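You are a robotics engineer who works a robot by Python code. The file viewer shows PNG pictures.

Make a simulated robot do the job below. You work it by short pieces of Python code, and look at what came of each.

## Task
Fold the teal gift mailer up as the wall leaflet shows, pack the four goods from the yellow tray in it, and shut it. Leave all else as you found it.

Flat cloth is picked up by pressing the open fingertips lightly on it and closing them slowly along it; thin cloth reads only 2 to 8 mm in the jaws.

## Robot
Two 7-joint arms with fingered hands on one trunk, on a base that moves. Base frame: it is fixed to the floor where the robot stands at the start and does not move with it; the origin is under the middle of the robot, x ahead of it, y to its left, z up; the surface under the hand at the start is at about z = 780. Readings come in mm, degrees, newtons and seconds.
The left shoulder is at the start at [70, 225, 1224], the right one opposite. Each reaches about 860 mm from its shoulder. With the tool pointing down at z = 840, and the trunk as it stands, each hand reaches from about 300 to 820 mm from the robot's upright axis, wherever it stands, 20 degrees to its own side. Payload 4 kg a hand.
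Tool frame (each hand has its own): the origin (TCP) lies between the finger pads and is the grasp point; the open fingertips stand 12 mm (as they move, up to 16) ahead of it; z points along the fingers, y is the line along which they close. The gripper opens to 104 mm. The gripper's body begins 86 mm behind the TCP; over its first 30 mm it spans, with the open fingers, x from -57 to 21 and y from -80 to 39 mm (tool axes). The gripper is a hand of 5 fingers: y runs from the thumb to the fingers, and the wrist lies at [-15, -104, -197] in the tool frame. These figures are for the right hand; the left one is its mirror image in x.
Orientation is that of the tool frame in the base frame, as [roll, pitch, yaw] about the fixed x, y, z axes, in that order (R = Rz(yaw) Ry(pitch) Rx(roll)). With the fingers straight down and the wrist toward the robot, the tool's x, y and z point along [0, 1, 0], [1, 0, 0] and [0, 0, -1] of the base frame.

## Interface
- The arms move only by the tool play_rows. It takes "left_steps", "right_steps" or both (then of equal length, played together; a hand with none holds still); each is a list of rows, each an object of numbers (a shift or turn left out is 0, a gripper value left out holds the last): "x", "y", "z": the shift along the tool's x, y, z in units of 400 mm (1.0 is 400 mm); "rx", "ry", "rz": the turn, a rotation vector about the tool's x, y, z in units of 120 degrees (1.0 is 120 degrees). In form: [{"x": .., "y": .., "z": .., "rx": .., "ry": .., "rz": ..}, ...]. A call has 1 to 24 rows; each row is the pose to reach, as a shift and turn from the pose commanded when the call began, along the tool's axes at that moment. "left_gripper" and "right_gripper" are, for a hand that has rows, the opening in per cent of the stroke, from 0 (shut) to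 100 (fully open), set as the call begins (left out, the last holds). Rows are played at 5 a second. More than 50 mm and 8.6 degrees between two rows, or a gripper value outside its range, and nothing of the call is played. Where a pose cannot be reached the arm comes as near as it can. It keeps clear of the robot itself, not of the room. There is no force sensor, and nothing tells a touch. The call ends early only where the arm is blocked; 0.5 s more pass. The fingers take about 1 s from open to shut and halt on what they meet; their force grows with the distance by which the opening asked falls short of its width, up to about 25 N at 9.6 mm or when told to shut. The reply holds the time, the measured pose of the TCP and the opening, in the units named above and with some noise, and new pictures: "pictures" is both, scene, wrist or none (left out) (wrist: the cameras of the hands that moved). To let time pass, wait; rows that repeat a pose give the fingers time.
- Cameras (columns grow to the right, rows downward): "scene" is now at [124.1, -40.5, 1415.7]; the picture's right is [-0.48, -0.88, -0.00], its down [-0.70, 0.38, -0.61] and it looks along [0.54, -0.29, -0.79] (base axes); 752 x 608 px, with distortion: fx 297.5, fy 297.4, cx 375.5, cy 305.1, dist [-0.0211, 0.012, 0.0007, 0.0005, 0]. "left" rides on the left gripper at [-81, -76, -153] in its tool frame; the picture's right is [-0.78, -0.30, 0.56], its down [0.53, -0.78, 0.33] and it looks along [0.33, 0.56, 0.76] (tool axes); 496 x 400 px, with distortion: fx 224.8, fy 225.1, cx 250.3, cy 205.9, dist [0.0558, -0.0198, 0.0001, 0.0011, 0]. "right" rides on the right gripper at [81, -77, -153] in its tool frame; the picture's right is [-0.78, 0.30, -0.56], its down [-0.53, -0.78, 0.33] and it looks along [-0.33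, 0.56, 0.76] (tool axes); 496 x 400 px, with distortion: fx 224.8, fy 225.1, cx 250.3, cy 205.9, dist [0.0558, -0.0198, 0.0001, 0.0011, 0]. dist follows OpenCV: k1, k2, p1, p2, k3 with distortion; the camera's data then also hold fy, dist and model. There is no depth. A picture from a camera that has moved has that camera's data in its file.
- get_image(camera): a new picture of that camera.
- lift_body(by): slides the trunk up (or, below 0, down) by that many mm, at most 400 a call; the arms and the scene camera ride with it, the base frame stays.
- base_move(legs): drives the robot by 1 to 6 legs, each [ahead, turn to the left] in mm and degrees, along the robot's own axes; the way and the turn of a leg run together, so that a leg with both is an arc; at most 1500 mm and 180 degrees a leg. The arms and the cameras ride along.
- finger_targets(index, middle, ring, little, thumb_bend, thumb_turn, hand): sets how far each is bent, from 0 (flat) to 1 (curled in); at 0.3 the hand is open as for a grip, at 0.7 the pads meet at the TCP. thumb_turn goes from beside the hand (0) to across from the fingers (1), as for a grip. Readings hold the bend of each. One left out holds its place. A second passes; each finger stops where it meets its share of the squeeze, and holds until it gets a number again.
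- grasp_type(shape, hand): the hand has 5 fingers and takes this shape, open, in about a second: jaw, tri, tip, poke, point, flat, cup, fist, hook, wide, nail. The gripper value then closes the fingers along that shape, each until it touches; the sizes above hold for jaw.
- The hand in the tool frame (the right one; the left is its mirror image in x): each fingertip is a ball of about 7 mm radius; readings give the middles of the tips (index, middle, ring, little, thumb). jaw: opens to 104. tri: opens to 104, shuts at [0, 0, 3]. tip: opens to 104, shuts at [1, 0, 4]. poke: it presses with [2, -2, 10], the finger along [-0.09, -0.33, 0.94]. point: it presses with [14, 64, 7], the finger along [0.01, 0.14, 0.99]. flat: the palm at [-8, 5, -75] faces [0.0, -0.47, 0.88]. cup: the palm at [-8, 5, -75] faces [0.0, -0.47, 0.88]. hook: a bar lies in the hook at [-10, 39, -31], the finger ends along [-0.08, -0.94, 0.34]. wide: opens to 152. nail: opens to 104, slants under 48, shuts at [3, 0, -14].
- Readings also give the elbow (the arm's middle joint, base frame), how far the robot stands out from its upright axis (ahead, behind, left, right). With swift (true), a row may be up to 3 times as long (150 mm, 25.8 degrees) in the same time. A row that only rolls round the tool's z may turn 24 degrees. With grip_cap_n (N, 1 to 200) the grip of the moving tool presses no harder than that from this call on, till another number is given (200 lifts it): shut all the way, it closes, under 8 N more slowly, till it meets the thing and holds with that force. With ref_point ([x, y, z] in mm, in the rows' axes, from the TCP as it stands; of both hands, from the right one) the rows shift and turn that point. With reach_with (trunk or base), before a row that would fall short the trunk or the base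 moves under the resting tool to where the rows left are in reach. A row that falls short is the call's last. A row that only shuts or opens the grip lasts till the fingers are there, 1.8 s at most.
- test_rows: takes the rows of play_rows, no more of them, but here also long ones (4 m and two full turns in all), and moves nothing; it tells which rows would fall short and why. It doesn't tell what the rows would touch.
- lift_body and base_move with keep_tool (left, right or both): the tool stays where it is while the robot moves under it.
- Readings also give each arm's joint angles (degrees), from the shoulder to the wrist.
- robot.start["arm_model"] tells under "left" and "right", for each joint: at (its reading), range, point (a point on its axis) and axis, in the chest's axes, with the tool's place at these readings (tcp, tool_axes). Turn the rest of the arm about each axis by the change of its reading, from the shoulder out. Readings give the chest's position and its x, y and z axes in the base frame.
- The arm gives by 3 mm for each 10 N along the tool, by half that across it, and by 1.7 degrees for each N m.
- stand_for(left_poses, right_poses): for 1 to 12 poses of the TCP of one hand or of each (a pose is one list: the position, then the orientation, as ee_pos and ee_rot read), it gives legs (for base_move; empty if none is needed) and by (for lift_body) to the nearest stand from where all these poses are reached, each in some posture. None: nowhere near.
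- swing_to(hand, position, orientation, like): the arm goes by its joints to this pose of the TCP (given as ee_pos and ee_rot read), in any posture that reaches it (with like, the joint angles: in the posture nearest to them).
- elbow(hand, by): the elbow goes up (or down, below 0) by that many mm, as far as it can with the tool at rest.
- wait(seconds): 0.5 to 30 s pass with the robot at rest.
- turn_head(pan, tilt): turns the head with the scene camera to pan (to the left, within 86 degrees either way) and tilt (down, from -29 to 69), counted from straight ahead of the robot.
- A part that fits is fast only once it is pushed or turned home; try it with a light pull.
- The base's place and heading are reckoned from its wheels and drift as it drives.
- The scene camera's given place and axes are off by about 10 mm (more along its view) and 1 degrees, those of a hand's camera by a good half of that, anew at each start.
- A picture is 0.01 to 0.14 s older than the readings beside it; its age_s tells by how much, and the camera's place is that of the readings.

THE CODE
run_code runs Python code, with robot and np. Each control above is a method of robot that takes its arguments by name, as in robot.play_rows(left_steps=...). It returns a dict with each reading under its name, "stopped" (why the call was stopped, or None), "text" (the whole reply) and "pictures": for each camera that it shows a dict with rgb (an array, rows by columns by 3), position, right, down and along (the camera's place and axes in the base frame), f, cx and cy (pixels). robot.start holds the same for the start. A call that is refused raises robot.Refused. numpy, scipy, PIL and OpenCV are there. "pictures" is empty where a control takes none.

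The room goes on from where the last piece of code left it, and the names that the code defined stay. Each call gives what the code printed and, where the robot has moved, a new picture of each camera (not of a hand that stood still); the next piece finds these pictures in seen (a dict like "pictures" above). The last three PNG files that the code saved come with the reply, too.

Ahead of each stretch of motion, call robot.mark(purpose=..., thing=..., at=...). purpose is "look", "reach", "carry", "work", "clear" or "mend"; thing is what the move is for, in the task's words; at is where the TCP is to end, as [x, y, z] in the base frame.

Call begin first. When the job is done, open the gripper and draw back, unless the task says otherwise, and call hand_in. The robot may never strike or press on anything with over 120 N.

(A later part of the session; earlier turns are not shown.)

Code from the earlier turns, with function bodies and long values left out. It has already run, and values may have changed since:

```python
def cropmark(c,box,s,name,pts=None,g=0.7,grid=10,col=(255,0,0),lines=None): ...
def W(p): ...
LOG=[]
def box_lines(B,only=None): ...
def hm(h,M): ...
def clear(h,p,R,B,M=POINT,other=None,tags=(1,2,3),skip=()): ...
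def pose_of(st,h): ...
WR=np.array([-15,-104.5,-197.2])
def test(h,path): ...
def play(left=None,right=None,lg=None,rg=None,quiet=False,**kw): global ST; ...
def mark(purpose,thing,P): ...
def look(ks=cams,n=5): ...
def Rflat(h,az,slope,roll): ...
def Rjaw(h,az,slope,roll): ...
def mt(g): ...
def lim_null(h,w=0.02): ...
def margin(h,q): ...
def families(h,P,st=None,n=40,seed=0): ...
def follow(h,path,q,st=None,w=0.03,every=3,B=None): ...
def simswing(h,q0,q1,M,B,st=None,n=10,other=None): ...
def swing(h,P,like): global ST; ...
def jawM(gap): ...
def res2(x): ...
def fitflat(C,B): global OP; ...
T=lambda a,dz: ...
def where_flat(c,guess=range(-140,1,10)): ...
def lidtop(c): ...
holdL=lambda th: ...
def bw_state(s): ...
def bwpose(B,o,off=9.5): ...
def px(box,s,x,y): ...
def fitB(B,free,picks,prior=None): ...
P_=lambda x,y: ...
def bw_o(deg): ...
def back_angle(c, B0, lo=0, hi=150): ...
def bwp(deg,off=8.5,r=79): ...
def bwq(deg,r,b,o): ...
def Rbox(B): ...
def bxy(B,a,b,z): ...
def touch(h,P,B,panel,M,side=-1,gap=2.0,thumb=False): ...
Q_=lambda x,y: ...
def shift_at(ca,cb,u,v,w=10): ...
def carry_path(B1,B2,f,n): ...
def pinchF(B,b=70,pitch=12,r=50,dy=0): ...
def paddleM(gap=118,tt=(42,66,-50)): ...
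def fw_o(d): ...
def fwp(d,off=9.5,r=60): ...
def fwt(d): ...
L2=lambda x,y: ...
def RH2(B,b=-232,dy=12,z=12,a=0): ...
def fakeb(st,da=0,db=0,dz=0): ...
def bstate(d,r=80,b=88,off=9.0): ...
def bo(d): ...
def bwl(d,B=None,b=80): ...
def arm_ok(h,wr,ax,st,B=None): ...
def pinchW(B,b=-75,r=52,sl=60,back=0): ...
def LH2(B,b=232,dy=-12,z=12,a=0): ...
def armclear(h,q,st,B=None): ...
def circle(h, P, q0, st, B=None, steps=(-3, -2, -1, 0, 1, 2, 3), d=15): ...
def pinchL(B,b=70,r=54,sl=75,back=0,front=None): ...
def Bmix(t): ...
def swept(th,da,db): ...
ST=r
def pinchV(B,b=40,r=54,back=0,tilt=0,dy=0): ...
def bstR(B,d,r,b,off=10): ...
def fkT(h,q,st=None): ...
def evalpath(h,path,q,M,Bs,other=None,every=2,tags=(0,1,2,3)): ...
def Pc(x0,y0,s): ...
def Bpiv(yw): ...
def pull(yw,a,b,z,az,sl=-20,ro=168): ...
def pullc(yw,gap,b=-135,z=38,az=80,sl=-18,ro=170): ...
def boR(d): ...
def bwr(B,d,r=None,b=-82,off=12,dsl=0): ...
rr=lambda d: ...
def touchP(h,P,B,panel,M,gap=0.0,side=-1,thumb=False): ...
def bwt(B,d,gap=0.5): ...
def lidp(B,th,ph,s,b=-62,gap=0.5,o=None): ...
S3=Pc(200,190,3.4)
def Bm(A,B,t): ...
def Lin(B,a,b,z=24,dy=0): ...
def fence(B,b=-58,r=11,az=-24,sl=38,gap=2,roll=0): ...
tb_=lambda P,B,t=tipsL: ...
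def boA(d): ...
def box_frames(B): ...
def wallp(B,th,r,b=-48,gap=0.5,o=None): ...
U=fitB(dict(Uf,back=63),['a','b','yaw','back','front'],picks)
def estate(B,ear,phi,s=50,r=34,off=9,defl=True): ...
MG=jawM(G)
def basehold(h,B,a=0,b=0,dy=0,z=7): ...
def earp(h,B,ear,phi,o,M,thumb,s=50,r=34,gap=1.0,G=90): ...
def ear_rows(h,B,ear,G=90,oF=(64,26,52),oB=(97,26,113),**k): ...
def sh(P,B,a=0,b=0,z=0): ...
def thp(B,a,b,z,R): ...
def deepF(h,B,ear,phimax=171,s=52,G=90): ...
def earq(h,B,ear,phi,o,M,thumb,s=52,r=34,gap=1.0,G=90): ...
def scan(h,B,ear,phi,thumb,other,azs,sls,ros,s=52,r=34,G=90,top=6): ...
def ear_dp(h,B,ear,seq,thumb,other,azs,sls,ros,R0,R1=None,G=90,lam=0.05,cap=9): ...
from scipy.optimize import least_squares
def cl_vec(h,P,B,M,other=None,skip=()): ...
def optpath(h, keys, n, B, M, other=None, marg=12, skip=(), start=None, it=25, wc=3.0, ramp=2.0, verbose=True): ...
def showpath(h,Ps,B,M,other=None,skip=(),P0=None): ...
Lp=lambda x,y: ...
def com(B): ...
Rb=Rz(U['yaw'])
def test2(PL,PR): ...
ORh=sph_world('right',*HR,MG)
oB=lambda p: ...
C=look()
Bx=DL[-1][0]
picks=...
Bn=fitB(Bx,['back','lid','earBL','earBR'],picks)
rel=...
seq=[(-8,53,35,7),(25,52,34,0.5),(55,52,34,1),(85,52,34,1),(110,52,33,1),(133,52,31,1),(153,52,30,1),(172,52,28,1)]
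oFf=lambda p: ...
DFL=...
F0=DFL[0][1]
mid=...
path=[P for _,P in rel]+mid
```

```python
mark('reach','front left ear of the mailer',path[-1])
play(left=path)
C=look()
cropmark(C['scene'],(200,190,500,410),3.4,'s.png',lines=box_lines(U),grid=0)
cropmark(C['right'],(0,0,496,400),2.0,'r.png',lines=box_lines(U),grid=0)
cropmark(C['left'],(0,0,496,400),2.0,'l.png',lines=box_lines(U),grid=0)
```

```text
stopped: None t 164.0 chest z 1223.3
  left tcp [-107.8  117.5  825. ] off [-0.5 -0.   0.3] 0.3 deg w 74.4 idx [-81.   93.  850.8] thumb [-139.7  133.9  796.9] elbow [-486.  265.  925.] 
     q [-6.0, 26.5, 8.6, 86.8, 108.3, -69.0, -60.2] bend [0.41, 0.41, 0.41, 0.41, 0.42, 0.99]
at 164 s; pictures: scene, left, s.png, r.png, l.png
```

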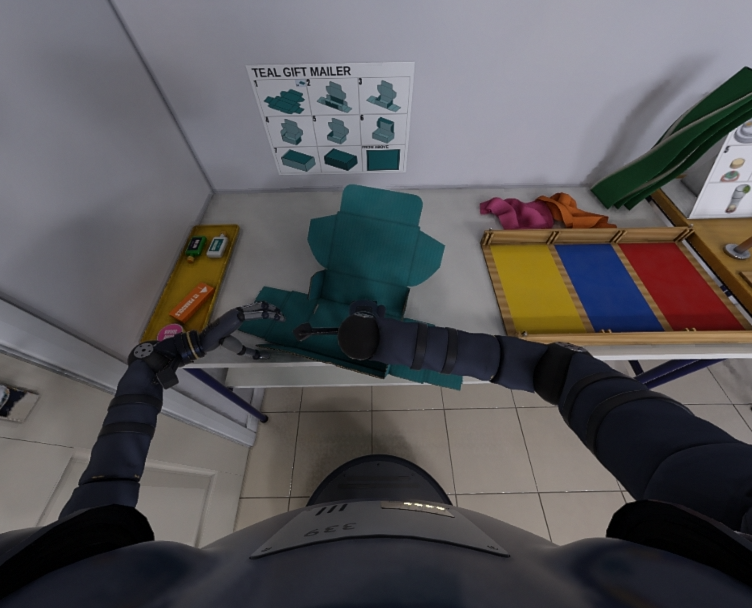

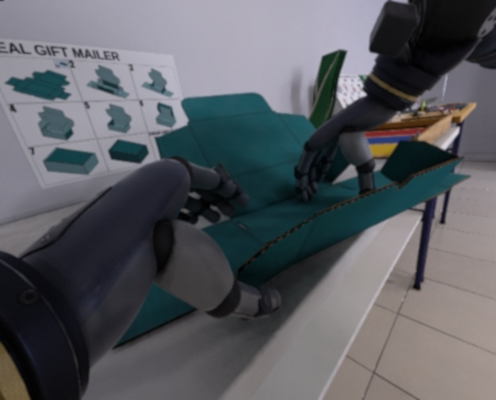

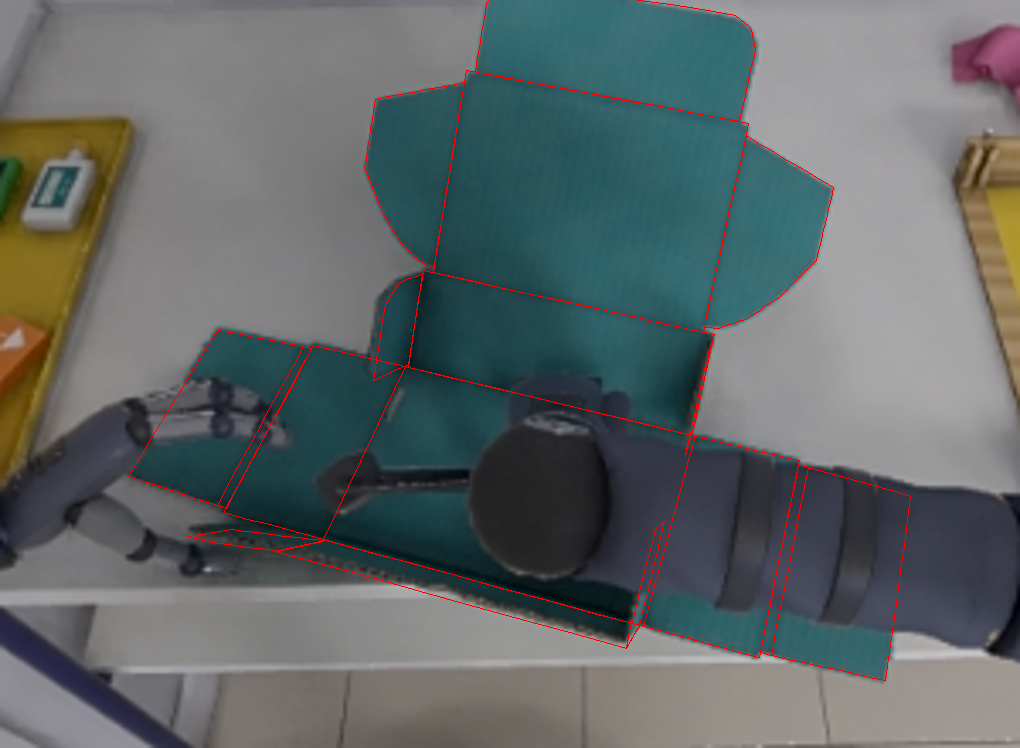

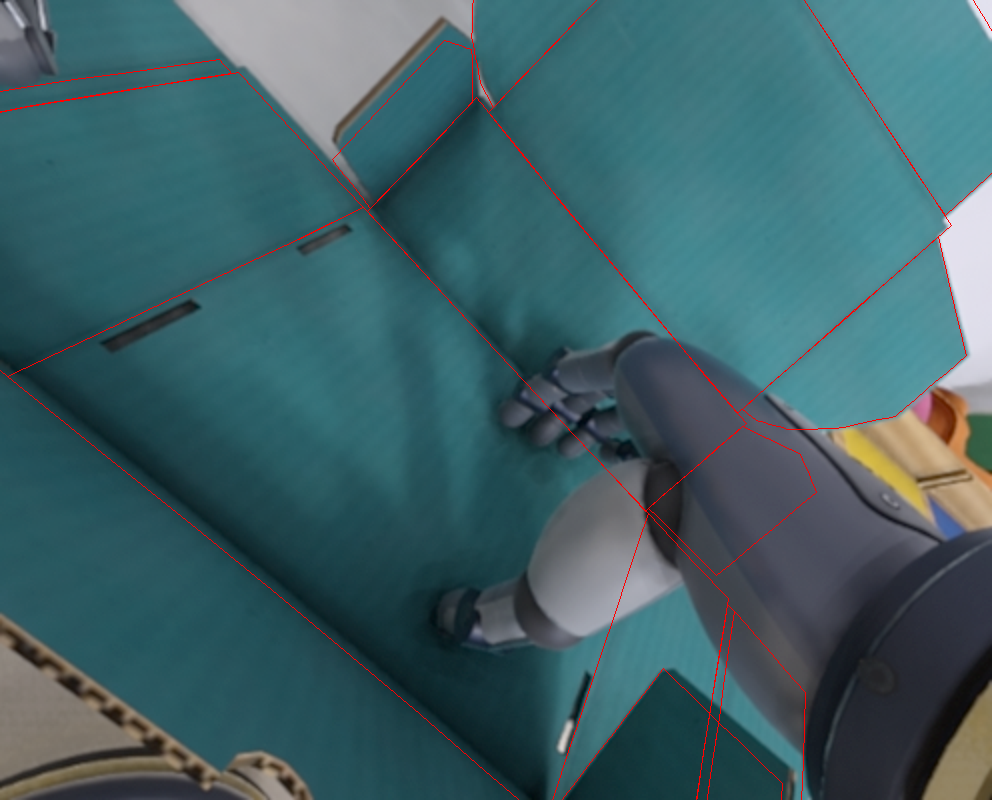

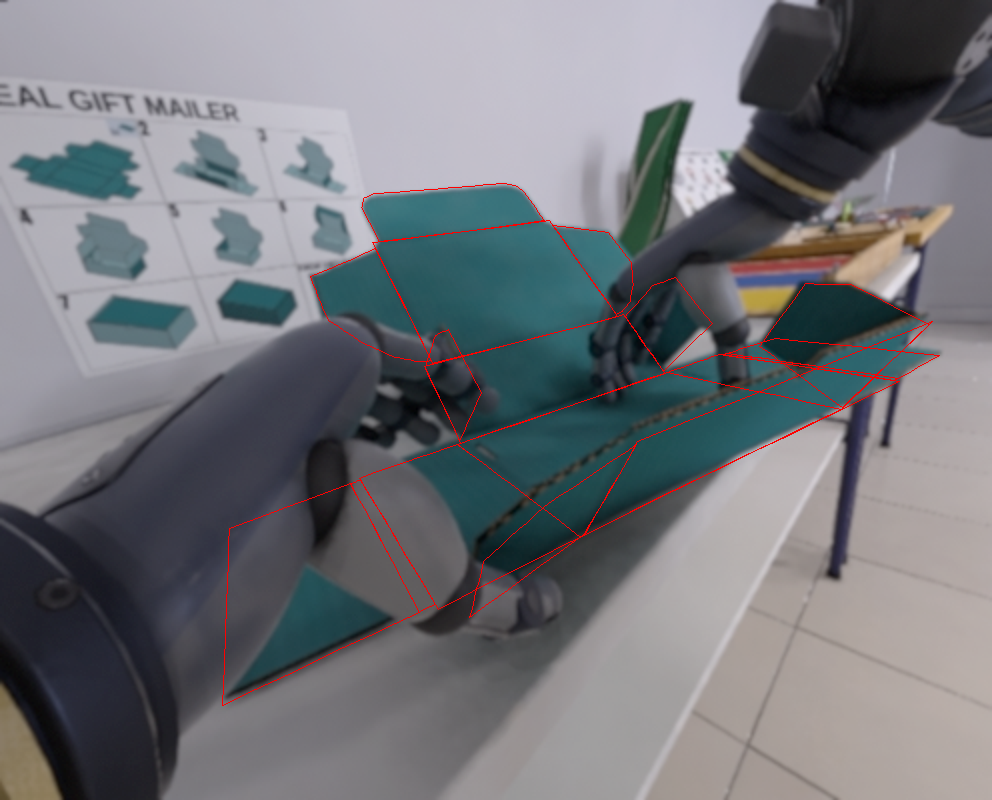

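```python
picks=[(C['right'],'earBL',(131,180),Lp(443,19)),(C['right'],'earBL',(77,180),Lp(336,138)),(C['right'],'dustR',(265,-168),Lp(968,356)),
       (C['left'],'front',(-149,-111),Lp(927,315)),(C['left'],'earFR',(-131,-180),Lp(803,282)),(C['left'],'earFR',(-144.5,-157),Lp(848,284)),(C['right'],'earFR',(-77,-180),Lp(668,670))]
Bn=fitB(U,['back','earBL','front','earFR'],picks)
U.update(front=Bn['front'],earBL=Bn['earBL'],back=Bn['back'],earFR=Bn['earFR'])
DFL=[earq('left',dict(U,front=fr),'earFL',p,oFf(p),MG,True,s=s_,r=r,gap=g_) for p,s_,r,g_,fr in [(12,52,35,0.5,63),(35,52,34,1,63),(56,52,34,1,63),(77,52,34,1,63),(97,52,33,1,63),(116,52,32,1,62),(133,52,31,1,62),(148,52,30,1,61),(161,52,29,1,60),(172,52,28,1,59.5)]]
path=[P for _,P in DFL]
print([clear('left',*P,b,MG,other=ORh,tags=(0,1,2,3),skip=('earFL',))[0] for b,P in DFL])
mark('work','front left ear of the mailer',path[-1])
play(left=path)
C=look(); Bx=DFL[-1][0]
cropmark(C['right'],(0,0,496,400),2.0,'r.png',lines=box_lines(Bx),grid=0)
cropmark(C['left'],(0,0,496,400),2.0,'l.png',lines=box_lines(Bx),grid=0)
```

```text
{'a': -78.8, 'b': -52.6, 'yaw': -17.1, 'back': 43.3, 'front': 61.5, 'earFR': 86.1, 'earFL': -8.0, 'earBR': 87.7, 'lid': -1.0, 'earBL': 88.1} res [4.4 6.5 5.  1.5 1.5 0.4 1.3]
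[(25.2, 'table', 0), (31.8, 'outL', 0), (33.8, 'earBL', 0), (21.9, 'earBL', 0), (13.5, 'earBL', 0), (8.3, 'earBL', 0), (14.8, 'earBL', 1), (18.6, 'earBL', 1), (16.9, 'front', 1), (8.8, 'front', 1)]
stopped: None t 166.5 chest z 1223.3
  left tcp [-101.6    0.6  831.2] off [-0.1  1.2  0.3] 0.3 deg w 73.2 idx [-78.2 -33.2 848.7] thumb [-132.7   26.8  813.9] elbow [-414.  255.  926.] 
     q [7.7, 25.4, -11.3, 89.4, 94.0, -69.8, -40.1] bend [0.41, 0.41, 0.41, 0.41, 0.43, 0.98]
at 167 s; pictures: scene, right, left, r.png, l.png
```

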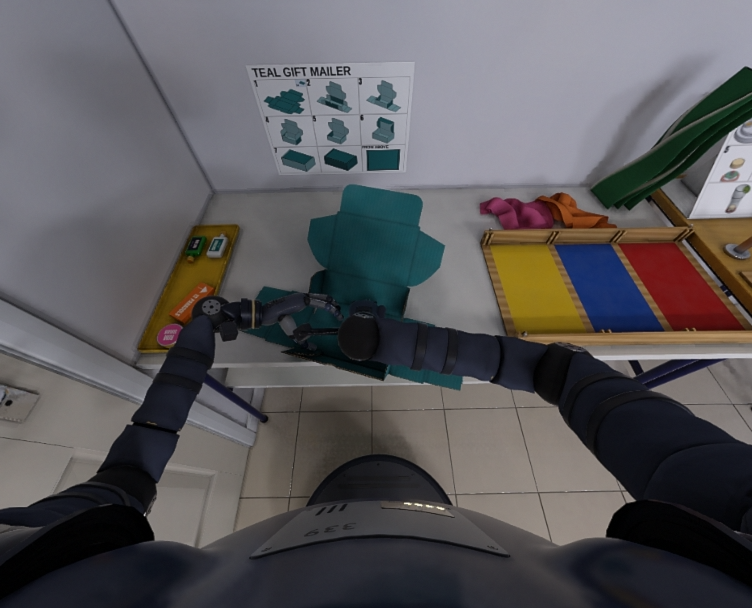

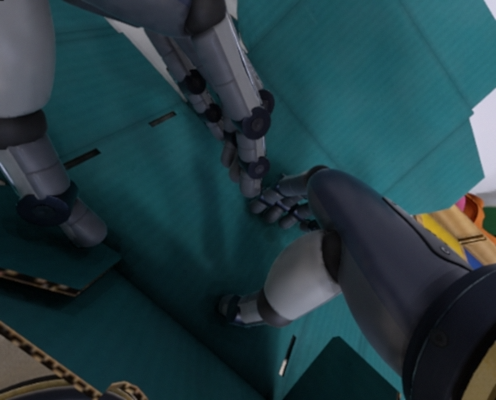

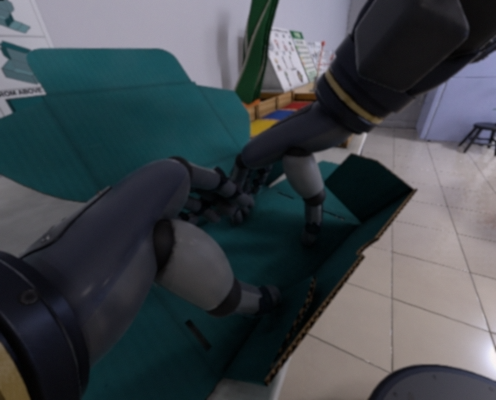

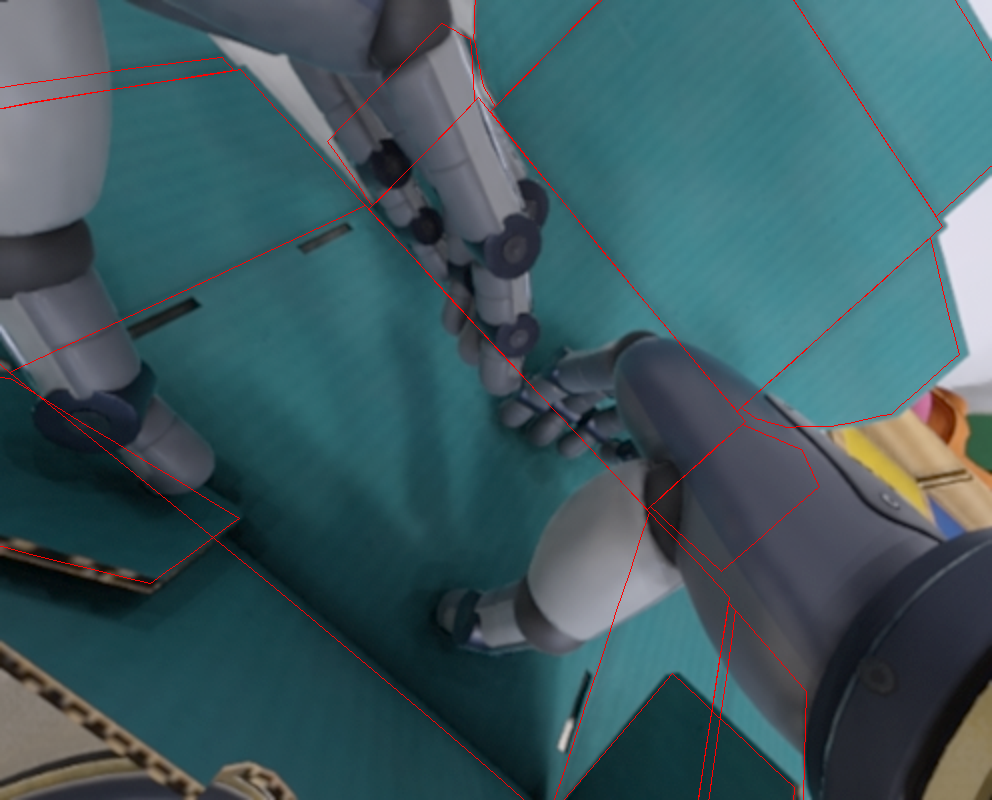

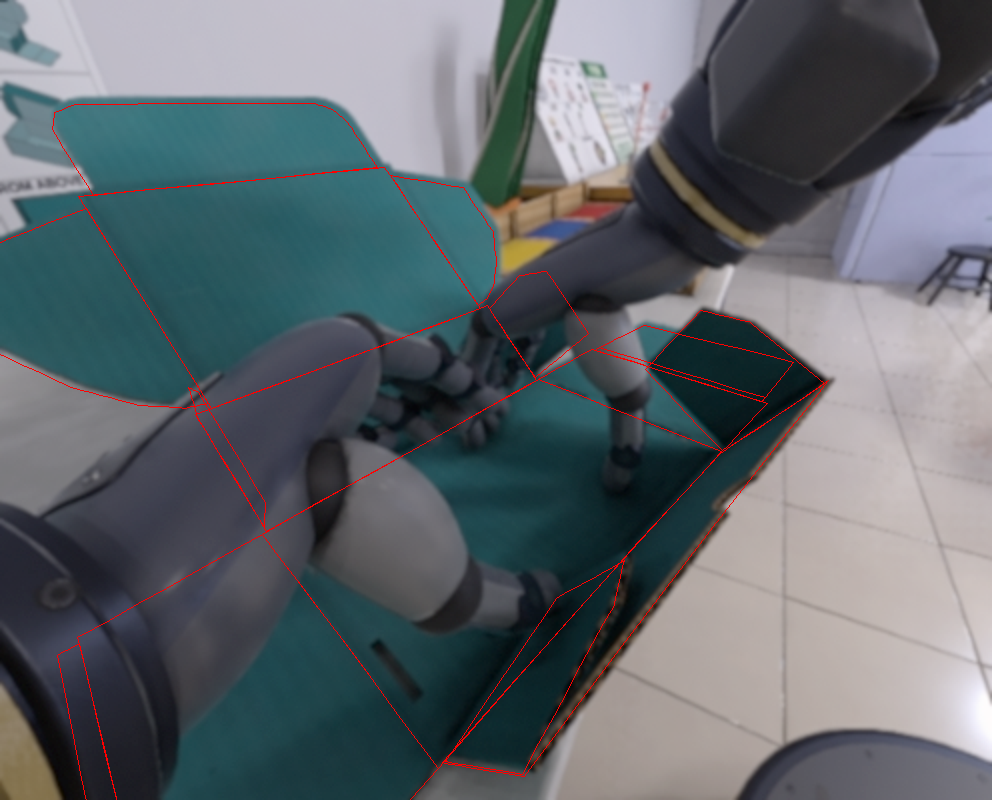

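```python
import re,ast
dat=[]
for t in LOG:
    for h in ('left','right'):
        m=re.search(h+r'_bend: (\[.*?\])\n',t); f=re.search(h+r'_fingertips: (\[\[.*?\]\])',t); s_=re.search(h+r'_shape: (\w+)',t)
        if m and f:
            F=np.array(ast.literal_eval(f.group(1))); 
            if h=='left': F[:,0]*=-1
            dat.append((s_.group(1) if s_ else '',h,np.array(ast.literal_eval(m.group(1))),F))
for k,nm in enumerate(['index','middle','ring','little','thumb']):
    seen_={}
    for s_,h,b,F in dat:
        if k==4 and b[5]<0.9: continue
        seen_.setdefault(round(b[k]/0.04)*0.04,[]).append(np.r_[b[k],F[k]])
    print(nm,[np.mean(v,0).round(2 if 0 else 2).tolist() for kk,v in sorted(seen_.items())])
```

```text
index [[0.14, 6.14, 81.6, -14.78], [0.31, 5.58, 56.67, 3.06], [0.41, 6.24, 44.55, 4.41], [0.49, 5.56, 34.72, 3.77], [0.52, 6.08, 30.46, 4.16], [0.55, 5.8, 26.4, 4.5], [0.69, 5.58, 8.94, 4.24], [0.7, 5.5, 6.4, 3.83]]
middle [[0.16, -11.42, 83.65, -13.62], [0.24, -17.4, 69.1, 1.3], [0.3, -11.28, 58.92, 3.88], [0.36, -10.9, 51.2, 4.0], [0.41, -11.3, 44.65, 4.45], [0.49, -11.6, 35.7, 4.2], [0.52, -11.1, 30.76, 3.82], [0.55, -11.23, 27.73, 3.8], [0.69, -11.2, 9.6, 4.0], [0.71, -10.93, 3.67, 3.43]]
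ring [[0.13, -27.9, 82.5, -17.9], [0.26, -28.67, 65.96, -2.37], [0.27, -32.61, 64.29, -3.56], [0.31, -27.4, 59.36, 0.1], [0.41, -27.88, 45.86, 0.22], [0.48, -28.0, 36.1, -0.2], [0.52, -27.77, 31.02, 0.69], [0.55, -28.0, 27.65, 0.05], [0.68, -28.1, 10.0, 1.1], [0.72, -27.53, 0.7, -0.63]]
little [[0.0, -45.3, 76.3, -37.7], [0.29, -43.93, 57.1, -18.67], [0.31, -43.5, 56.43, -18.68], [0.41, -41.71, 46.87, -14.02], [0.44, -42.2, 42.7, -13.1], [0.49, -42.2, 37.91, -12.02], [0.52, -43.25, 32.99, -11.7], [0.55, -41.8, 28.9, -12.0], [0.68, -42.0, 12.6, -11.7], [0.72, -43.67, 3.8, -11.77]]
thumb [[0.0, -0.11, -83.85, -14.86], [0.11, 0.8, -60.5, 1.2], [0.17, -0.8, -59.3, 2.0], [0.32, 0.24, -59.38, 2.18], [0.35, -0.3, -60.2, 1.1], [0.41, 0.16, -46.1, 3.23], [0.43, 0.93, -43.2, 2.7], [0.5, -0.01, -35.37, 2.38], [0.52, 0.04, -31.46, 2.78], [0.56, 0.25, -26.72, 2.17], [0.68, -0.02, -10.37, 2.72], [0.7, 1.95, -6.3, 2.05]]
at 167 s; pictures: none, as the robot has not moved
```

```python
def chains(G):
    y=G/2; ty=np.interp(y,[7,28,35,45,59],[10,29,37.5,46,57]); tz=np.interp(y,[7,35,45,59],[-12,-12,-13.7,-18.7]); dz=tz+13
    lit=np.array([[-48,18,-84,10],[-46,24+.45*y,-45+dz*.4,9],[-44,12+.8*y+(ty-y-1)*.7,-26+dz*.8,8],[-43,ty,tz,7]])
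    thb=np.array([[0,-33,-97,17],[0,-(33+.31*y),-50,11],[0,-(17+.75*y),-16,9.5],[0,-y,3,7.5]])
    return lit,thb
def cross(h,P,ch,B,ear):
    # where the chain crosses the ear's plane: (r, s, radius, lateral bias inboard, depth from tip)
    R,t=box_frames(B)[ear]; X=(hm(h,ch[:,:3])@P[1].T+P[0]-t)@R; sa=-1 if ear[3]=='F' else 1; sb=1 if ear[4]=='L' else -1
    k=2
    for i in range(3):
        if X[i,2]<0<=X[i+1,2]: k=i
    f=-X[k,2]/(X[k+1,2]-X[k,2]); p=X[k]+f*(X[k+1]-X[k]); u=X[k+1]-X[k]; bias=sa*u[0]/u[2]
    rad=(ch[k,3]+f*(ch[k+1,3]-ch[k,3]))*np.hypot(1,bias)
    r=sa*p[0]-74.5; s=sb*p[1]-110.5
    return r-rad-(72.5-2.5*s/46.5),s,bias,X[3,2]
def pose2(az,sl,ro,a,b,z,B): return (bxy(B,a,b,z),Rjaw('left',B['yaw']-az,sl,ro))
def two(B,az,sl,b,sb=37,sf=37,G=None,gf=0,gb=0):
    def f(x):
        g=x[3] if G is None else G; P=pose2(az,sl,x[0],x[1],b,x[2],B); lit,thb=chains(g)
        cb=cross('left',P,lit,B,'earBL'); cf=cross('left',P,thb,B,'earFL')
        return [cb[0]-gb,cb[1]-sb,cf[0]-gf,cf[1]-sf if G is None else 0]
    x=least_squares(f,[65,-10,100,90]).x; g=x[3] if G is None else G; P=pose2(az,sl,x[0],x[1],b,x[2],B); lit,thb=chains(g)
    return P,g,x,cross('left',P,lit,B,'earBL'),cross('left',P,thb,B,'earFL')
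def one(B,az,sl,ro,b,G,sb=37,gb=0):
    lit,thb=chains(G)
    def f(x):
        cb=cross('left',pose2(az,sl,ro,x[0],b,x[1],B),lit,B,'earBL'); return [cb[0]-gb,cb[1]-sb]
    x=least_squares(f,[20,100]).x; P=pose2(az,sl,ro,x[0],b,x[1],B); return P,x,cross('left',P,lit,B,'earBL')
U.update(front=59.5,earFL=88,earBL=87,earFR=88,earBR=88,back=44.5)
for az,sl,b in [(80,8,84),(85,8,80),(90,8,76),(80,4,84),(72,8,88),(85,8,70)]:
    print(az,sl,b)
    for fr,bk in ((60,88),(76,90),(90,90)):
        Bx=dict(U,front=fr,back=bk); P,g,x,cb,cf=two(Bx,az,sl,b)
        wr=P[0]+P[1]@hm('left',WR)
        print('   ',fr,bk,x.round(1),'little bias %.2f depth %.0f'%cb[2:],'thumb bias %.2f depth %.0f'%cf[2:],'wrist',wr.round(),clear('left',*P,Bx,jawM(g),other=ORh,tags=(0,1,2,3),skip=('earBL','earFL'))[:2])
```

```text
80 8 84
    60 88 [ 72.9 -22.6 101.  125.1] little bias -0.07 depth -5 thumb bias -0.13 depth 38 wrist [-146.  246.  862.] [(21.5, 'front', 1), (22.9, 'dustL', 0)]
    76 90 [ 67.2 -11.8 100.7  73.2] little bias -0.16 depth 4 thumb bias -0.18 depth 35 wrist [-130.  244.  853.] [(24.5, 'table', 2), (25.2, 'dustL', 1)]
    90 90 [54.4 -3.6 97.4 39.9] little bias -0.36 depth 6 thumb bias -0.02 depth 33 wrist [-108.  242.  831.] [(2.8, 'table', 2), (16.9, 'tray', 2)]
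85 8 80
    60 88 [ 73.  -24.5 101.3 126.5] little bias -0.07 depth 5 thumb bias -0.09 depth 37 wrist [-130.  248.  863.] [(20.3, 'front', 1), (21.8, 'dustL', 0)]
    76 90 [ 67.3 -14.8 100.3  71.1] little bias -0.17 depth 13 thumb bias -0.16 depth 36 wrist [-116.  246.  852.] [(23.8, 'tray', 2), (24.3, 'table', 2)]
    90 90 [54.8 -7.  96.4 34.4] little bias -0.21 depth 14 thumb bias 0.00 depth 35 wrist [-94. 243. 830.] [(2.3, 'table', 2), (11.3, 'inL', 2)]
90 8 76
    60 88 [ 72.9 -27.  101.6 127.3] little bias 0.07 depth 15 thumb bias -0.04 depth 36 wrist [-114.  249.  863.] [(19.4, 'front', 1), (22.1, 'lid', 0)]
    76 90 [ 67.3 -17.6 100.4  71.7] little bias -0.01 depth 21 thumb bias -0.14 depth 37 wrist [-100.  246.  852.] [(23.6, 'tray', 2), (24.1, 'dustL', 1)]
    90 90 [ 54.6 -10.7  95.8  29.3] little bias -0.23 depth 22 thumb bias 0.02 depth 38 wrist [-79. 242. 829.] [(1.4, 'table', 2), (4.8, 'inL', 2)]
80 4 84
    60 88 [ 73.5 -22.4 103.  126.4] little bias 0.00 depth -3 thumb bias -0.07 depth 40 wrist [-146.  244.  851.] [(22.0, 'dustL', 0), (22.0, 'front', 1)]
    76 90 [ 67.8 -11.7 102.5  72.6] little bias -0.09 depth 6 thumb bias -0.11 depth 36 wrist [-131.  241.  841.] [(13.2, 'table', 2), (22.1, 'tray', 2)]
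    90 90 [55.1 -3.5 99.2 38.4] little bias -0.29 depth 8 thumb bias 0.06 depth 33 wrist [-109.  238.  819.] [(-8.6, 'table', 2), (10.3, 'inL', 2)]
72 8 88
    60 88 [ 72.4 -21.3 100.3 116.6] little bias -0.06 depth -16 thumb bias -0.21 depth 42 wrist [-172.  238.  861.] [(24.5, 'front', 1), (29.1, 'dustL', 1)]
    76 90 [ 66.3  -8.  101.   72.4] little bias -0.17 depth -6 thumb bias -0.22 depth 36 wrist [-153.  235.  852.] [(23.5, 'table', 2), (24.0, 'front', 2)]
    90 90 [53.2  0.5 98.5 42.6] little bias -0.35 depth -3 thumb bias -0.03 depth 31 wrist [-130.  236.  830.] [(2.3, 'table', 2), (20.8, 'front', 2)]
85 8 70
    60 88 [ 72.4 -24.8 100.6 141.1] little bias 0.03 depth 15 thumb bias -0.07 depth 47 wrist [-133.  239.  861.] [(14.4, 'front', 1), (15.0, 'lid', 0)]
    76 90 [ 66.6 -14.2  99.9  71. ] little bias -0.02 depth 23 thumb bias -0.16 depth 46 wrist [-117.  236.  851.] [(22.8, 'table', 2), (24.1, 'dustL', 1)]
    90 90 [53.7 -6.5 96.  22.4] little bias -0.26 depth 24 thumb bias 0.05 depth 45 wrist [-95. 233. 828.] [(0.4, 'table', 2), (8.0, 'inL', 2)]
at 167 s; pictures: none, as the robot has not moved
```

```python
AZ,SL,BB=88,8,75; G1=124
for fr,bk,s_ in ((60,86,33),(68,88,32),(76,89,31),(84,90,30),(90,90,29),(91,91,29)):
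    Bx=dict(U,front=fr,back=bk); P,g,x,cb,cf=two(Bx,AZ,SL,BB,sb=s_,sf=s_+(90-fr)*0.1)
    print('   ',fr,bk,x.round(1),'little bias %.2f depth %.0f'%cb[2:],'thumb bias %.2f depth %.0f'%cf[2:],'wrist',(P[0]+P[1]@hm('left',WR)).round(),clear('left',*P,Bx,jawM(g),other=ORh,tags=(0,1,2,3),skip=('earBL','earFL'))[:2])
ARC=[]
for bk,ro,s_,gb in ((44.5,84,37,6),(50,84,37,0),(58,84,36,0),(66,83,35,0),(74,81,34,0),(81,78,33,0)):
    Bx=dict(U,back=bk); P,x,cb=one(Bx,AZ,SL,ro,BB,G1,sb=s_,gb=gb); ARC.append((Bx,P))
    print(bk,x.round(),'bias %.2f depth %.0f'%cb[2:],clear('left',*P,Bx,jawM(G1),other=ORh,tags=(0,1,2,3),skip=('earBL',))[:3])
```

```text
60 86 [ 73.2 -20.9 102.2 156.2] little bias -0.03 depth 13 thumb bias -0.01 depth 39 wrist [-117.  245.  864.] [(6.2, 'lid', 0), (8.3, 'dustL', 0)]
    68 88 [ 71.8 -20.1 100.7 115.2] little bias 0.10 depth 14 thumb bias -0.13 depth 39 wrist [-115.  244.  860.] [(17.6, 'front', 1), (20.7, 'dustL', 1)]
    76 89 [ 69.1 -15.  100.   94.9] little bias 0.05 depth 17 thumb bias -0.16 depth 39 wrist [-107.  243.  855.] [(18.9, 'front', 1), (19.7, 'dustL', 1)]
    84 90 [ 65.2 -10.8  98.4  73.8] little bias -0.01 depth 20 thumb bias -0.15 depth 39 wrist [-100.  242.  847.] [(18.0, 'dustL', 1), (19.2, 'table', 2)]
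    90 90 [61.6 -7.6 96.9 62.3] little bias -0.06 depth 21 thumb bias -0.11 depth 39 wrist [-93. 240. 840.] [(12.2, 'table', 2), (16.9, 'dustL', 1)]
    91 91 [60.6 -7.7 96.4 57.3] little bias -0.09 depth 21 thumb bias -0.09 depth 39 wrist [-92. 240. 838.] [(10.3, 'table', 2), (16.3, 'dustL', 1)]
44.5 [ 48. 120.] bias -0.05 depth 12 [(24.6, 'lid', 0), (25.2, 'dustL', 0), (27.0, 'back', 0)]
50 [ 36. 118.] bias -0.05 depth 12 [(24.2, 'lid', 0), (24.7, 'back', 0), (24.7, 'dustL', 0)]
58 [ 25. 120.] bias -0.05 depth 12 [(22.7, 'lid', 0), (23.2, 'back', 0), (23.4, 'dustL', 0)]
66 [ 13. 119.] bias -0.06 depth 12 [(21.1, 'earFL', 1), (21.5, 'lid', 0), (21.9, 'back', 0)]
74 [  1. 116.] bias 0.12 depth 12 [(16.0, 'earFL', 1), (20.4, 'lid', 0), (20.7, 'back', 0)]
81 [-10. 110.] bias 0.10 depth 12 [(7.7, 'earFL', 1), (19.3, 'lid', 0), (19.6, 'back', 0)]
at 167 s; pictures: none, as the robot has not moved
```

```python
G1=128; M1=jawM(G1)
rel=[earq('left',U,'earFL',p,o,jawM(g),True,s=s_,r=r,gap=1.5,G=g) for p,o,s_,r,g in [(156,(92,43,54),54,33,96),(138,(90,40,50),55,42,110),(119,(88,36,48),56,52,124),(100,(88,31,48),56,60,G1)]]
showpath('left',[P for _,P in rel],[b for b,_ in rel],[jawM(g) for g in (96,110,124,G1)],ORh,skip=('earFL',))
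print([clear('left',*P,b,M1,other=ORh,tags=(0,1,2,3),skip=('earFL',))[0] for b,P in rel])
ARC=[]
for bk,ro,s_,gb in ((44.5,82,36,8),(48,82,38,0),(56,82,38,0),(64,82,37,0),(72,82,37,0),(79,81,36,0),(84,78,36,0)):
    Bx=dict(U,back=bk); P,x,cb=one(Bx,AZ,SL,ro,BB,G1,sb=s_,gb=gb); ARC.append((Bx,P))
Bx=dict(U,back=88); P,g,x,cb,cf=two(Bx,AZ,SL,BB,sb=36,G=G1,gf=0.5); ARC.append((Bx,P)); print(x,cf)
showpath('left',[P for _,P in ARC],[b for b,_ in ARC],M1,ORh,skip=('earBL',))
A0=ARC[0][1]
mid=optpath('left',[(rel[-1][1][0]+[5,0,22],rel[-1][1][1]),(A0[0]+Rb@np.array([-20,0,28.]),A0[1]),A0],7,U,M1,ORh,marg=14,start=rel[-1][1],ramp=1.5)
path=[P for _,P in rel]+mid
follow('left',path+[P for _,P in ARC[1:]],np.array(ST['left_joint angles']),w=0.0)
```

```text
0 [-90.  -0. 846.] d 19 3.6 [(12.5, 'other', 0), (21.1, 'earBL', 1)]
   1 [-77.   6. 867.] d 25 4.3 [(24.3, 'earBL', 1), (29.1, 'other', 0)]
   2 [-65.  19. 887.] d 27 4.4 [(35.3, 'earBL', 1), (45.8, 'front', 0)]
   3 [-59.  39. 898.] d 24 5.0 [(40.7, 'earBL', 0), (48.7, 'front', 0)]
[(6.6, 'other', 0), (24.9, 'earBL', 1), (35.9, 'earBL', 1), (40.7, 'earBL', 0)]
[ 73.55 -24.84 102.11  90.  ] (np.float64(0.5000001113212136), np.float64(39.991875285130476), np.float64(-0.050974372871048855), np.float64(39.186056050757905))
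   0 [-10.   5. 896.] d 113 45.7 [(22.8, 'lid', 0), (23.4, 'dustL', 0)]
   1 [-21.   8. 894.] d 12 0.0 [(23.4, 'earFL', 1), (24.3, 'lid', 0)]
   2 [-33.  12. 896.] d 12 0.0 [(20.5, 'earFL', 1), (23.6, 'lid', 0)]
   3 [-43.  15. 897.] d 11 0.0 [(19.6, 'earFL', 1), (22.1, 'lid', 0)]
   4 [-55.  19. 896.] d 12 0.0 [(18.9, 'earFL', 1), (21.7, 'lid', 0)]
   5 [-65.  22. 893.] d 11 1.0 [(14.7, 'earFL', 1), (20.6, 'lid', 0)]
   6 [-73.  24. 888.] d 10 3.0 [(7.3, 'earFL', 1), (20.5, 'lid', 0)]
   7 [-80.  26. 880.] d 11 4.4 [(-0.3, 'earFL', 1), (20.5, 'lid', 0)]
   0 [-53.  29. 911.] d 17 5.8 [(8.0, 'earFL', 0), (48.7, 'earBL', 0)]
   1 [-46.  23. 915.] d 10 6.0 [(17.2, 'earFL', 1), (46.8, 'earBL', 1)]
   2 [-39.  18. 915.] d 9 6.0 [(20.9, 'earFL', 1), (40.7, 'earBL', 1)]
   3 [-31.  14. 912.] d 9 6.0 [(23.8, 'earFL', 1), (32.2, 'earBL', 1)]
   4 [-23.  11. 907.] d 9 5.9 [(22.4, 'earBL', 1), (26.9, 'earFL', 1)]
   5 [-16.   8. 902.] d 9 5.7 [(13.8, 'earBL', 1), (30.1, 'earFL', 1)]
   6 [-10.   5. 896.] d 9 5.4 [(7.1, 'earBL', 1), (22.8, 'lid', 0)]
   0 [ 10.  24. -10.  87.  97. -71. -43.] err 0.0 elbow [-406.  248.  929.] (64, 'torso')
   3 [ 15.  24.  -4.  78. 110. -79. -47.] err 0.0 elbow [-379.  247.  937.] (67, 'torso')
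   6 [ 16.  22.  -6.  78. 110. -73. -30.] err 0.0 elbow [-373.  238.  935.] (64, 'torso')
   9 [ 17.  20.  -7.  72. 110. -69. -18.] err 0.0 elbow [-365.  225.  933.] (60, 'torso')
   12 [ 13.  21.  -6.  76. 111. -67. -13.] err 0.0 elbow [-388.  230.  927.] (59, 'torso')
   15 [  7.  22.  -4.  81. 112. -68. -14.] err 0.0 elbow [-419.  238.  922.] (55, 'tray')
   17 [  6.  20.  -2.  78. 116. -72. -26.] err 0.0 elbow [-426.  228.  917.] (33, 'tray')
at 167 s; pictures: none, as the robot has not moved
```

```python
print(test('left',path+[P for _,P in ARC[1:]]))
mark('reach','top edges of the left ears, to stand the walls up',path[-1])
play(left=path,lg=75)
print(ST['left_fingertips'])
C=look()
def skel(h,P,G): return [hm(h,c[:,:3])@P[1].T+P[0] for c in chains(G)]
def show(C,B,extra=[],box=(200,190,500,410),ks=('scene','right','left')):
    L=box_lines(B)+[W(x) for x in extra]
    if 'scene' in ks: cropmark(C['scene'],box,3.4,'s.png',lines=L,grid=0)
    if 'right' in ks: cropmark(C['right'],(0,0,496,400),2.0,'r.png',lines=L,grid=0)
    if 'left' in ks: cropmark(C['left'],(0,0,496,400),2.0,'l.png',lines=L,grid=0)
show(C,U,skel('left',pose_of(ST,'left'),G1))
```

```text
every row is in reach
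stopped: None t 169.2 chest z 1223.3
  left tcp [-10.8   4.8 895.8] off [-1.   0.2 -0.6] 0.1 deg w 112.5 idx [ 48.1 -14.6 911. ] thumb [-71.2  23.6 887.6] elbow [-364.  221.  931.] 
     q [17.3, 19.0, -6.6, 70.5, 109.6, -68.2, -14.0] bend [0.28, 0.27, 0.27, 0.25, 0.38, 0.97]
[[-6.9, 63.4, 1.2], [11.4, 63.4, 1.3], [28.0, 63.6, -2.0], [43.4, 61.1, -22.2], [-0.4, -63.8, -1.1]]
at 169 s; pictures: scene, right, left, s.png, r.png, l.png
```

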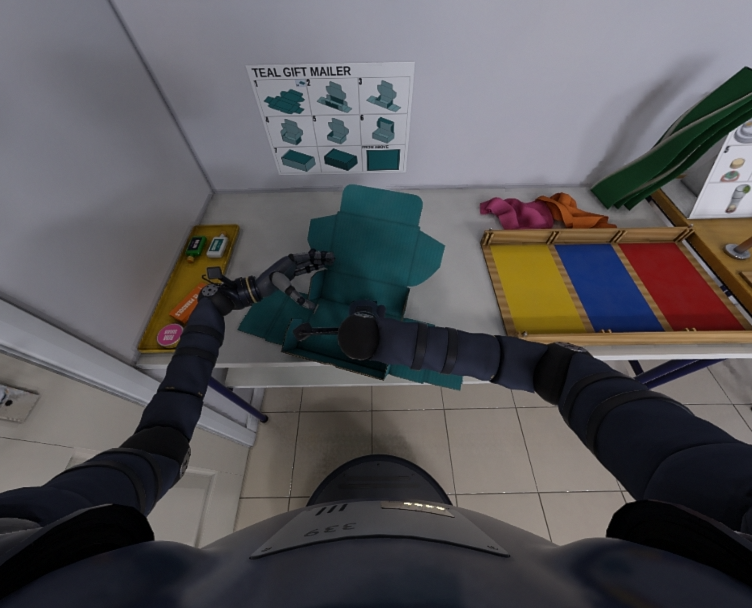

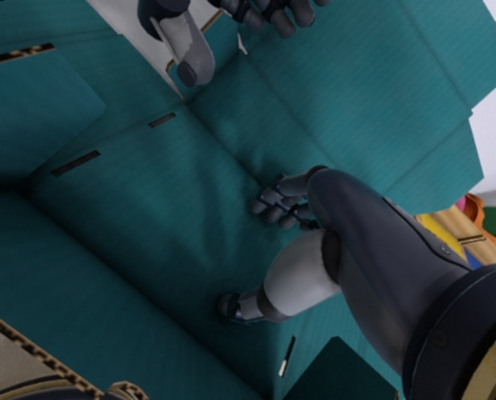

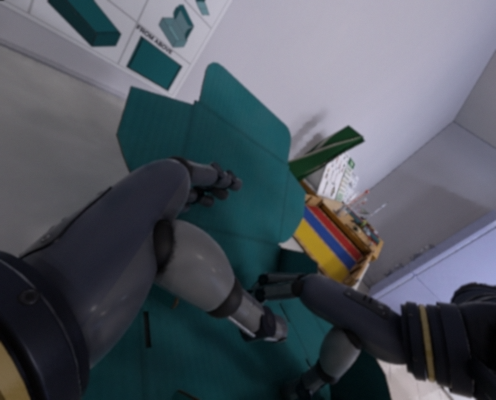

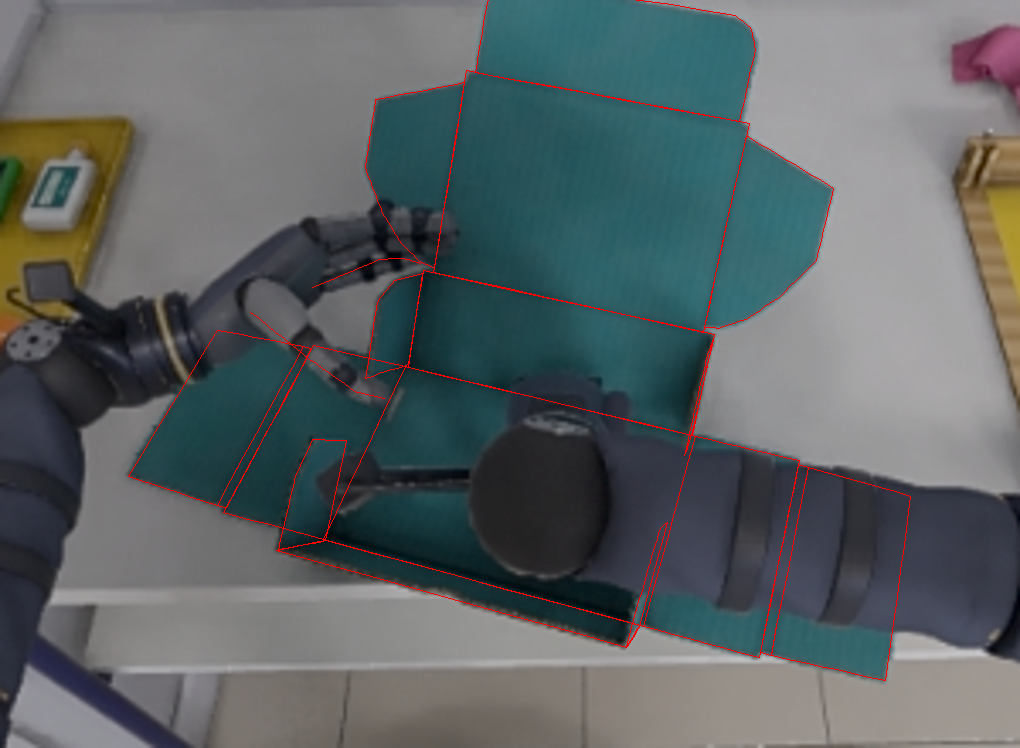

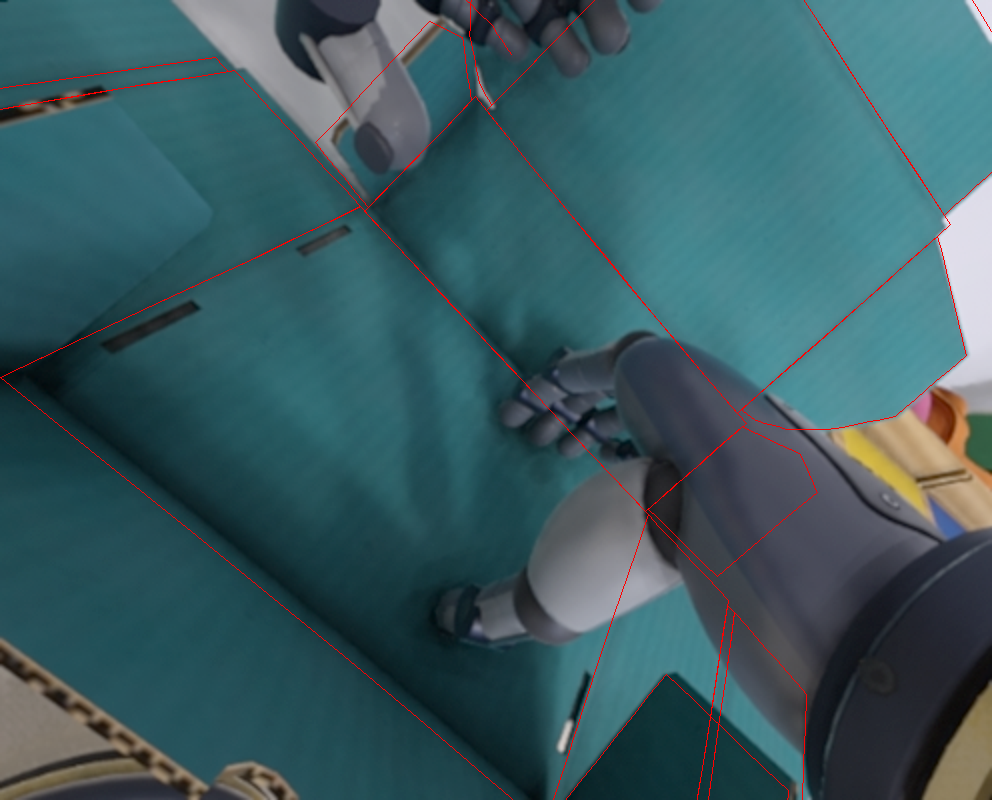

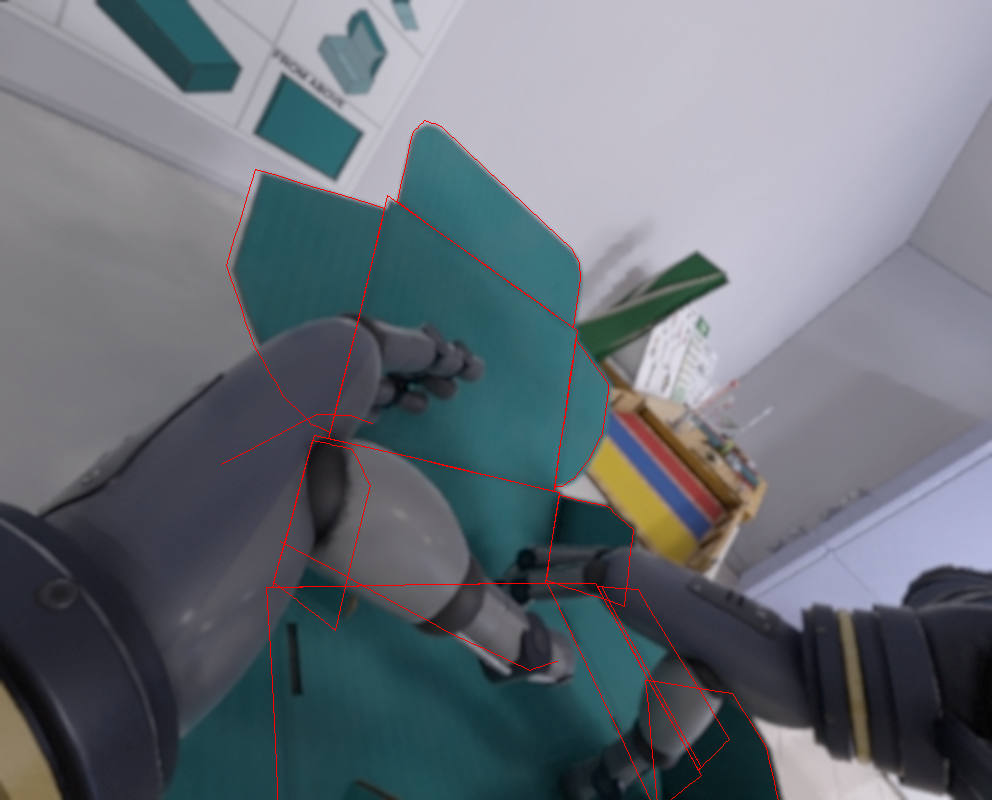

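```python
picks=[(C['right'],'earBL',(131,180),Lp(443,21)),(C['right'],'earBL',(77,180),Lp(334,139)),(C['right'],'earFL',(-77,180),Lp(214,214)),(C['right'],'earFL',(-131,180),Lp(110,94)),(C['right'],'earFR',(-77,-180),Lp(668,673)),(C['right'],'dustR',(265,-168),Lp(968,356)),
       (C['scene'],'front',(-149,111),S3(280,549)),(C['scene'],'front',(-149,-111),S3(627,647)),(C['scene'],'earBL',(144.5,157),S3(393,282)),(C['scene'],'earBL',(77,180),S3(368,374))]
Bn=fitB(U,['earBL','earFL','front','back'],picks)
def chains(G):
    y=G/2; ty=np.interp(y,[7,28,35,45,59,64],[10,29,37.5,46,57,61]); tz=np.interp(y,[7,35,45,59,64],[-12,-12,-13.7,-18.7,-22.2]); dz=tz+13; dt=np.interp(y,[45,59,64],[0,-1,-4])
    lit=np.array([[-48,18,-84,10],[-46,24+.45*y,-45+dz*.4,9],[-44,12+.8*y+(ty-y-1)*.7,-26+dz*.8,8],[-43,ty,tz,7]])
    thb=np.array([[0,-33,-97,17],[0,-(33+.31*y),-50,11],[0,-(17+.75*y),-16+dt,9.5],[0,-y,3+dt,7.5]])
    return lit,thb
U.update(earBL=Bn['earBL'],earFL=Bn['earFL'],front=Bn['front'])
BB=69; ARC=[]
for bk,ro,s_,gb in ((46,82,38,0),(55,82,38,0),(64,82,37,0),(72,82,37,0),(79,81,36,0),(84,78,36,0)):
    Bx=dict(U,back=bk); P,x,cb=one(Bx,AZ,SL,ro,BB,G1,sb=s_,gb=gb); ARC.append((Bx,P)); print(np.round(cb,2))
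Bx=dict(U,back=88); P,g,x,cb,cf=two(Bx,AZ,SL,BB,sb=36,G=G1,gf=0.5); ARC.append((Bx,P)); print(x,np.round(cf,2))
showpath('left',[P for _,P in ARC],[b for b,_ in ARC],M1,ORh,skip=('earBL',))
```

```text
{'a': -78.8, 'b': -52.6, 'yaw': -17.1, 'back': 43.3, 'front': 62.2, 'earFR': 88, 'earFL': 88.2, 'earBR': 88, 'lid': -1.0, 'earBL': 89.0} res [3.7 6.1 5.8 3.4 3.6 4.7 1.4 1.7 1.6 0.9]
[-0.  38.   0.4 13.1]
[-0.   38.    0.34 13.1 ]
[ 0.   37.    0.28 13.08]
[ 0.   37.    0.21 13.08]
[ 0.   36.    0.16 13.21]
[ 0.   36.    0.14 13.64]
[ 72.51 -26.7  100.24  90.  ] [ 0.5  35.23 -0.07 40.75]
   0 [-22.   2. 893.] d 13 0.0 [(24.1, 'earFL', 1), (25.3, 'lid', 0)]
   1 [-34.   6. 896.] d 14 0.0 [(21.9, 'earFL', 1), (24.8, 'lid', 0)]
   2 [-47.  10. 897.] d 13 0.0 [(21.4, 'earFL', 1), (23.4, 'lid', 0)]
   3 [-58.  13. 896.] d 12 0.0 [(20.0, 'earFL', 1), (23.2, 'lid', 0)]
   4 [-68.  16. 892.] d 11 1.0 [(15.5, 'earFL', 1), (22.1, 'lid', 0)]
   5 [-76.  19. 887.] d 10 3.0 [(8.9, 'earFL', 2), (22.0, 'lid', 0)]
   6 [-84.  21. 879.] d 12 5.5 [(-0.2, 'earFL', 1), (15.0, 'front', 1)]
at 169 s; pictures: none, as the robot has not moved
```

```python
path=[P for _,P in ARC]
mark('work','back wall of the mailer (stand it up by its ear)',path[-1])
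play(left=path)
print(ST['left_fingertips'])
C=look(); Bx=ARC[-1][0]
show(C,Bx,skel('left',pose_of(ST,'left'),G1),box=(200,170,500,410))
```

```text
stopped: None t 171.1 chest z 1223.0
  left tcp [-83.1  21.3 878.9] off [0.9 0.1 0.4] 0.5 deg w 112.5 idx [-28.1   1.8 904.6] thumb [-141.    40.5  860. ] elbow [-427.  225.  913.] 
     q [4.8, 19.4, -1.4, 78.4, 116.0, -72.2, -27.3] bend [0.28, 0.27, 0.27, 0.26, 0.38, 0.97]
[[-6.9, 63.4, 1.2], [11.4, 63.4, 1.3], [28.0, 63.6, -2.0], [43.4, 61.1, -22.2], [-0.4, -63.8, -1.1]]
at 171 s; pictures: scene, right, left, s.png, r.png, l.png
```

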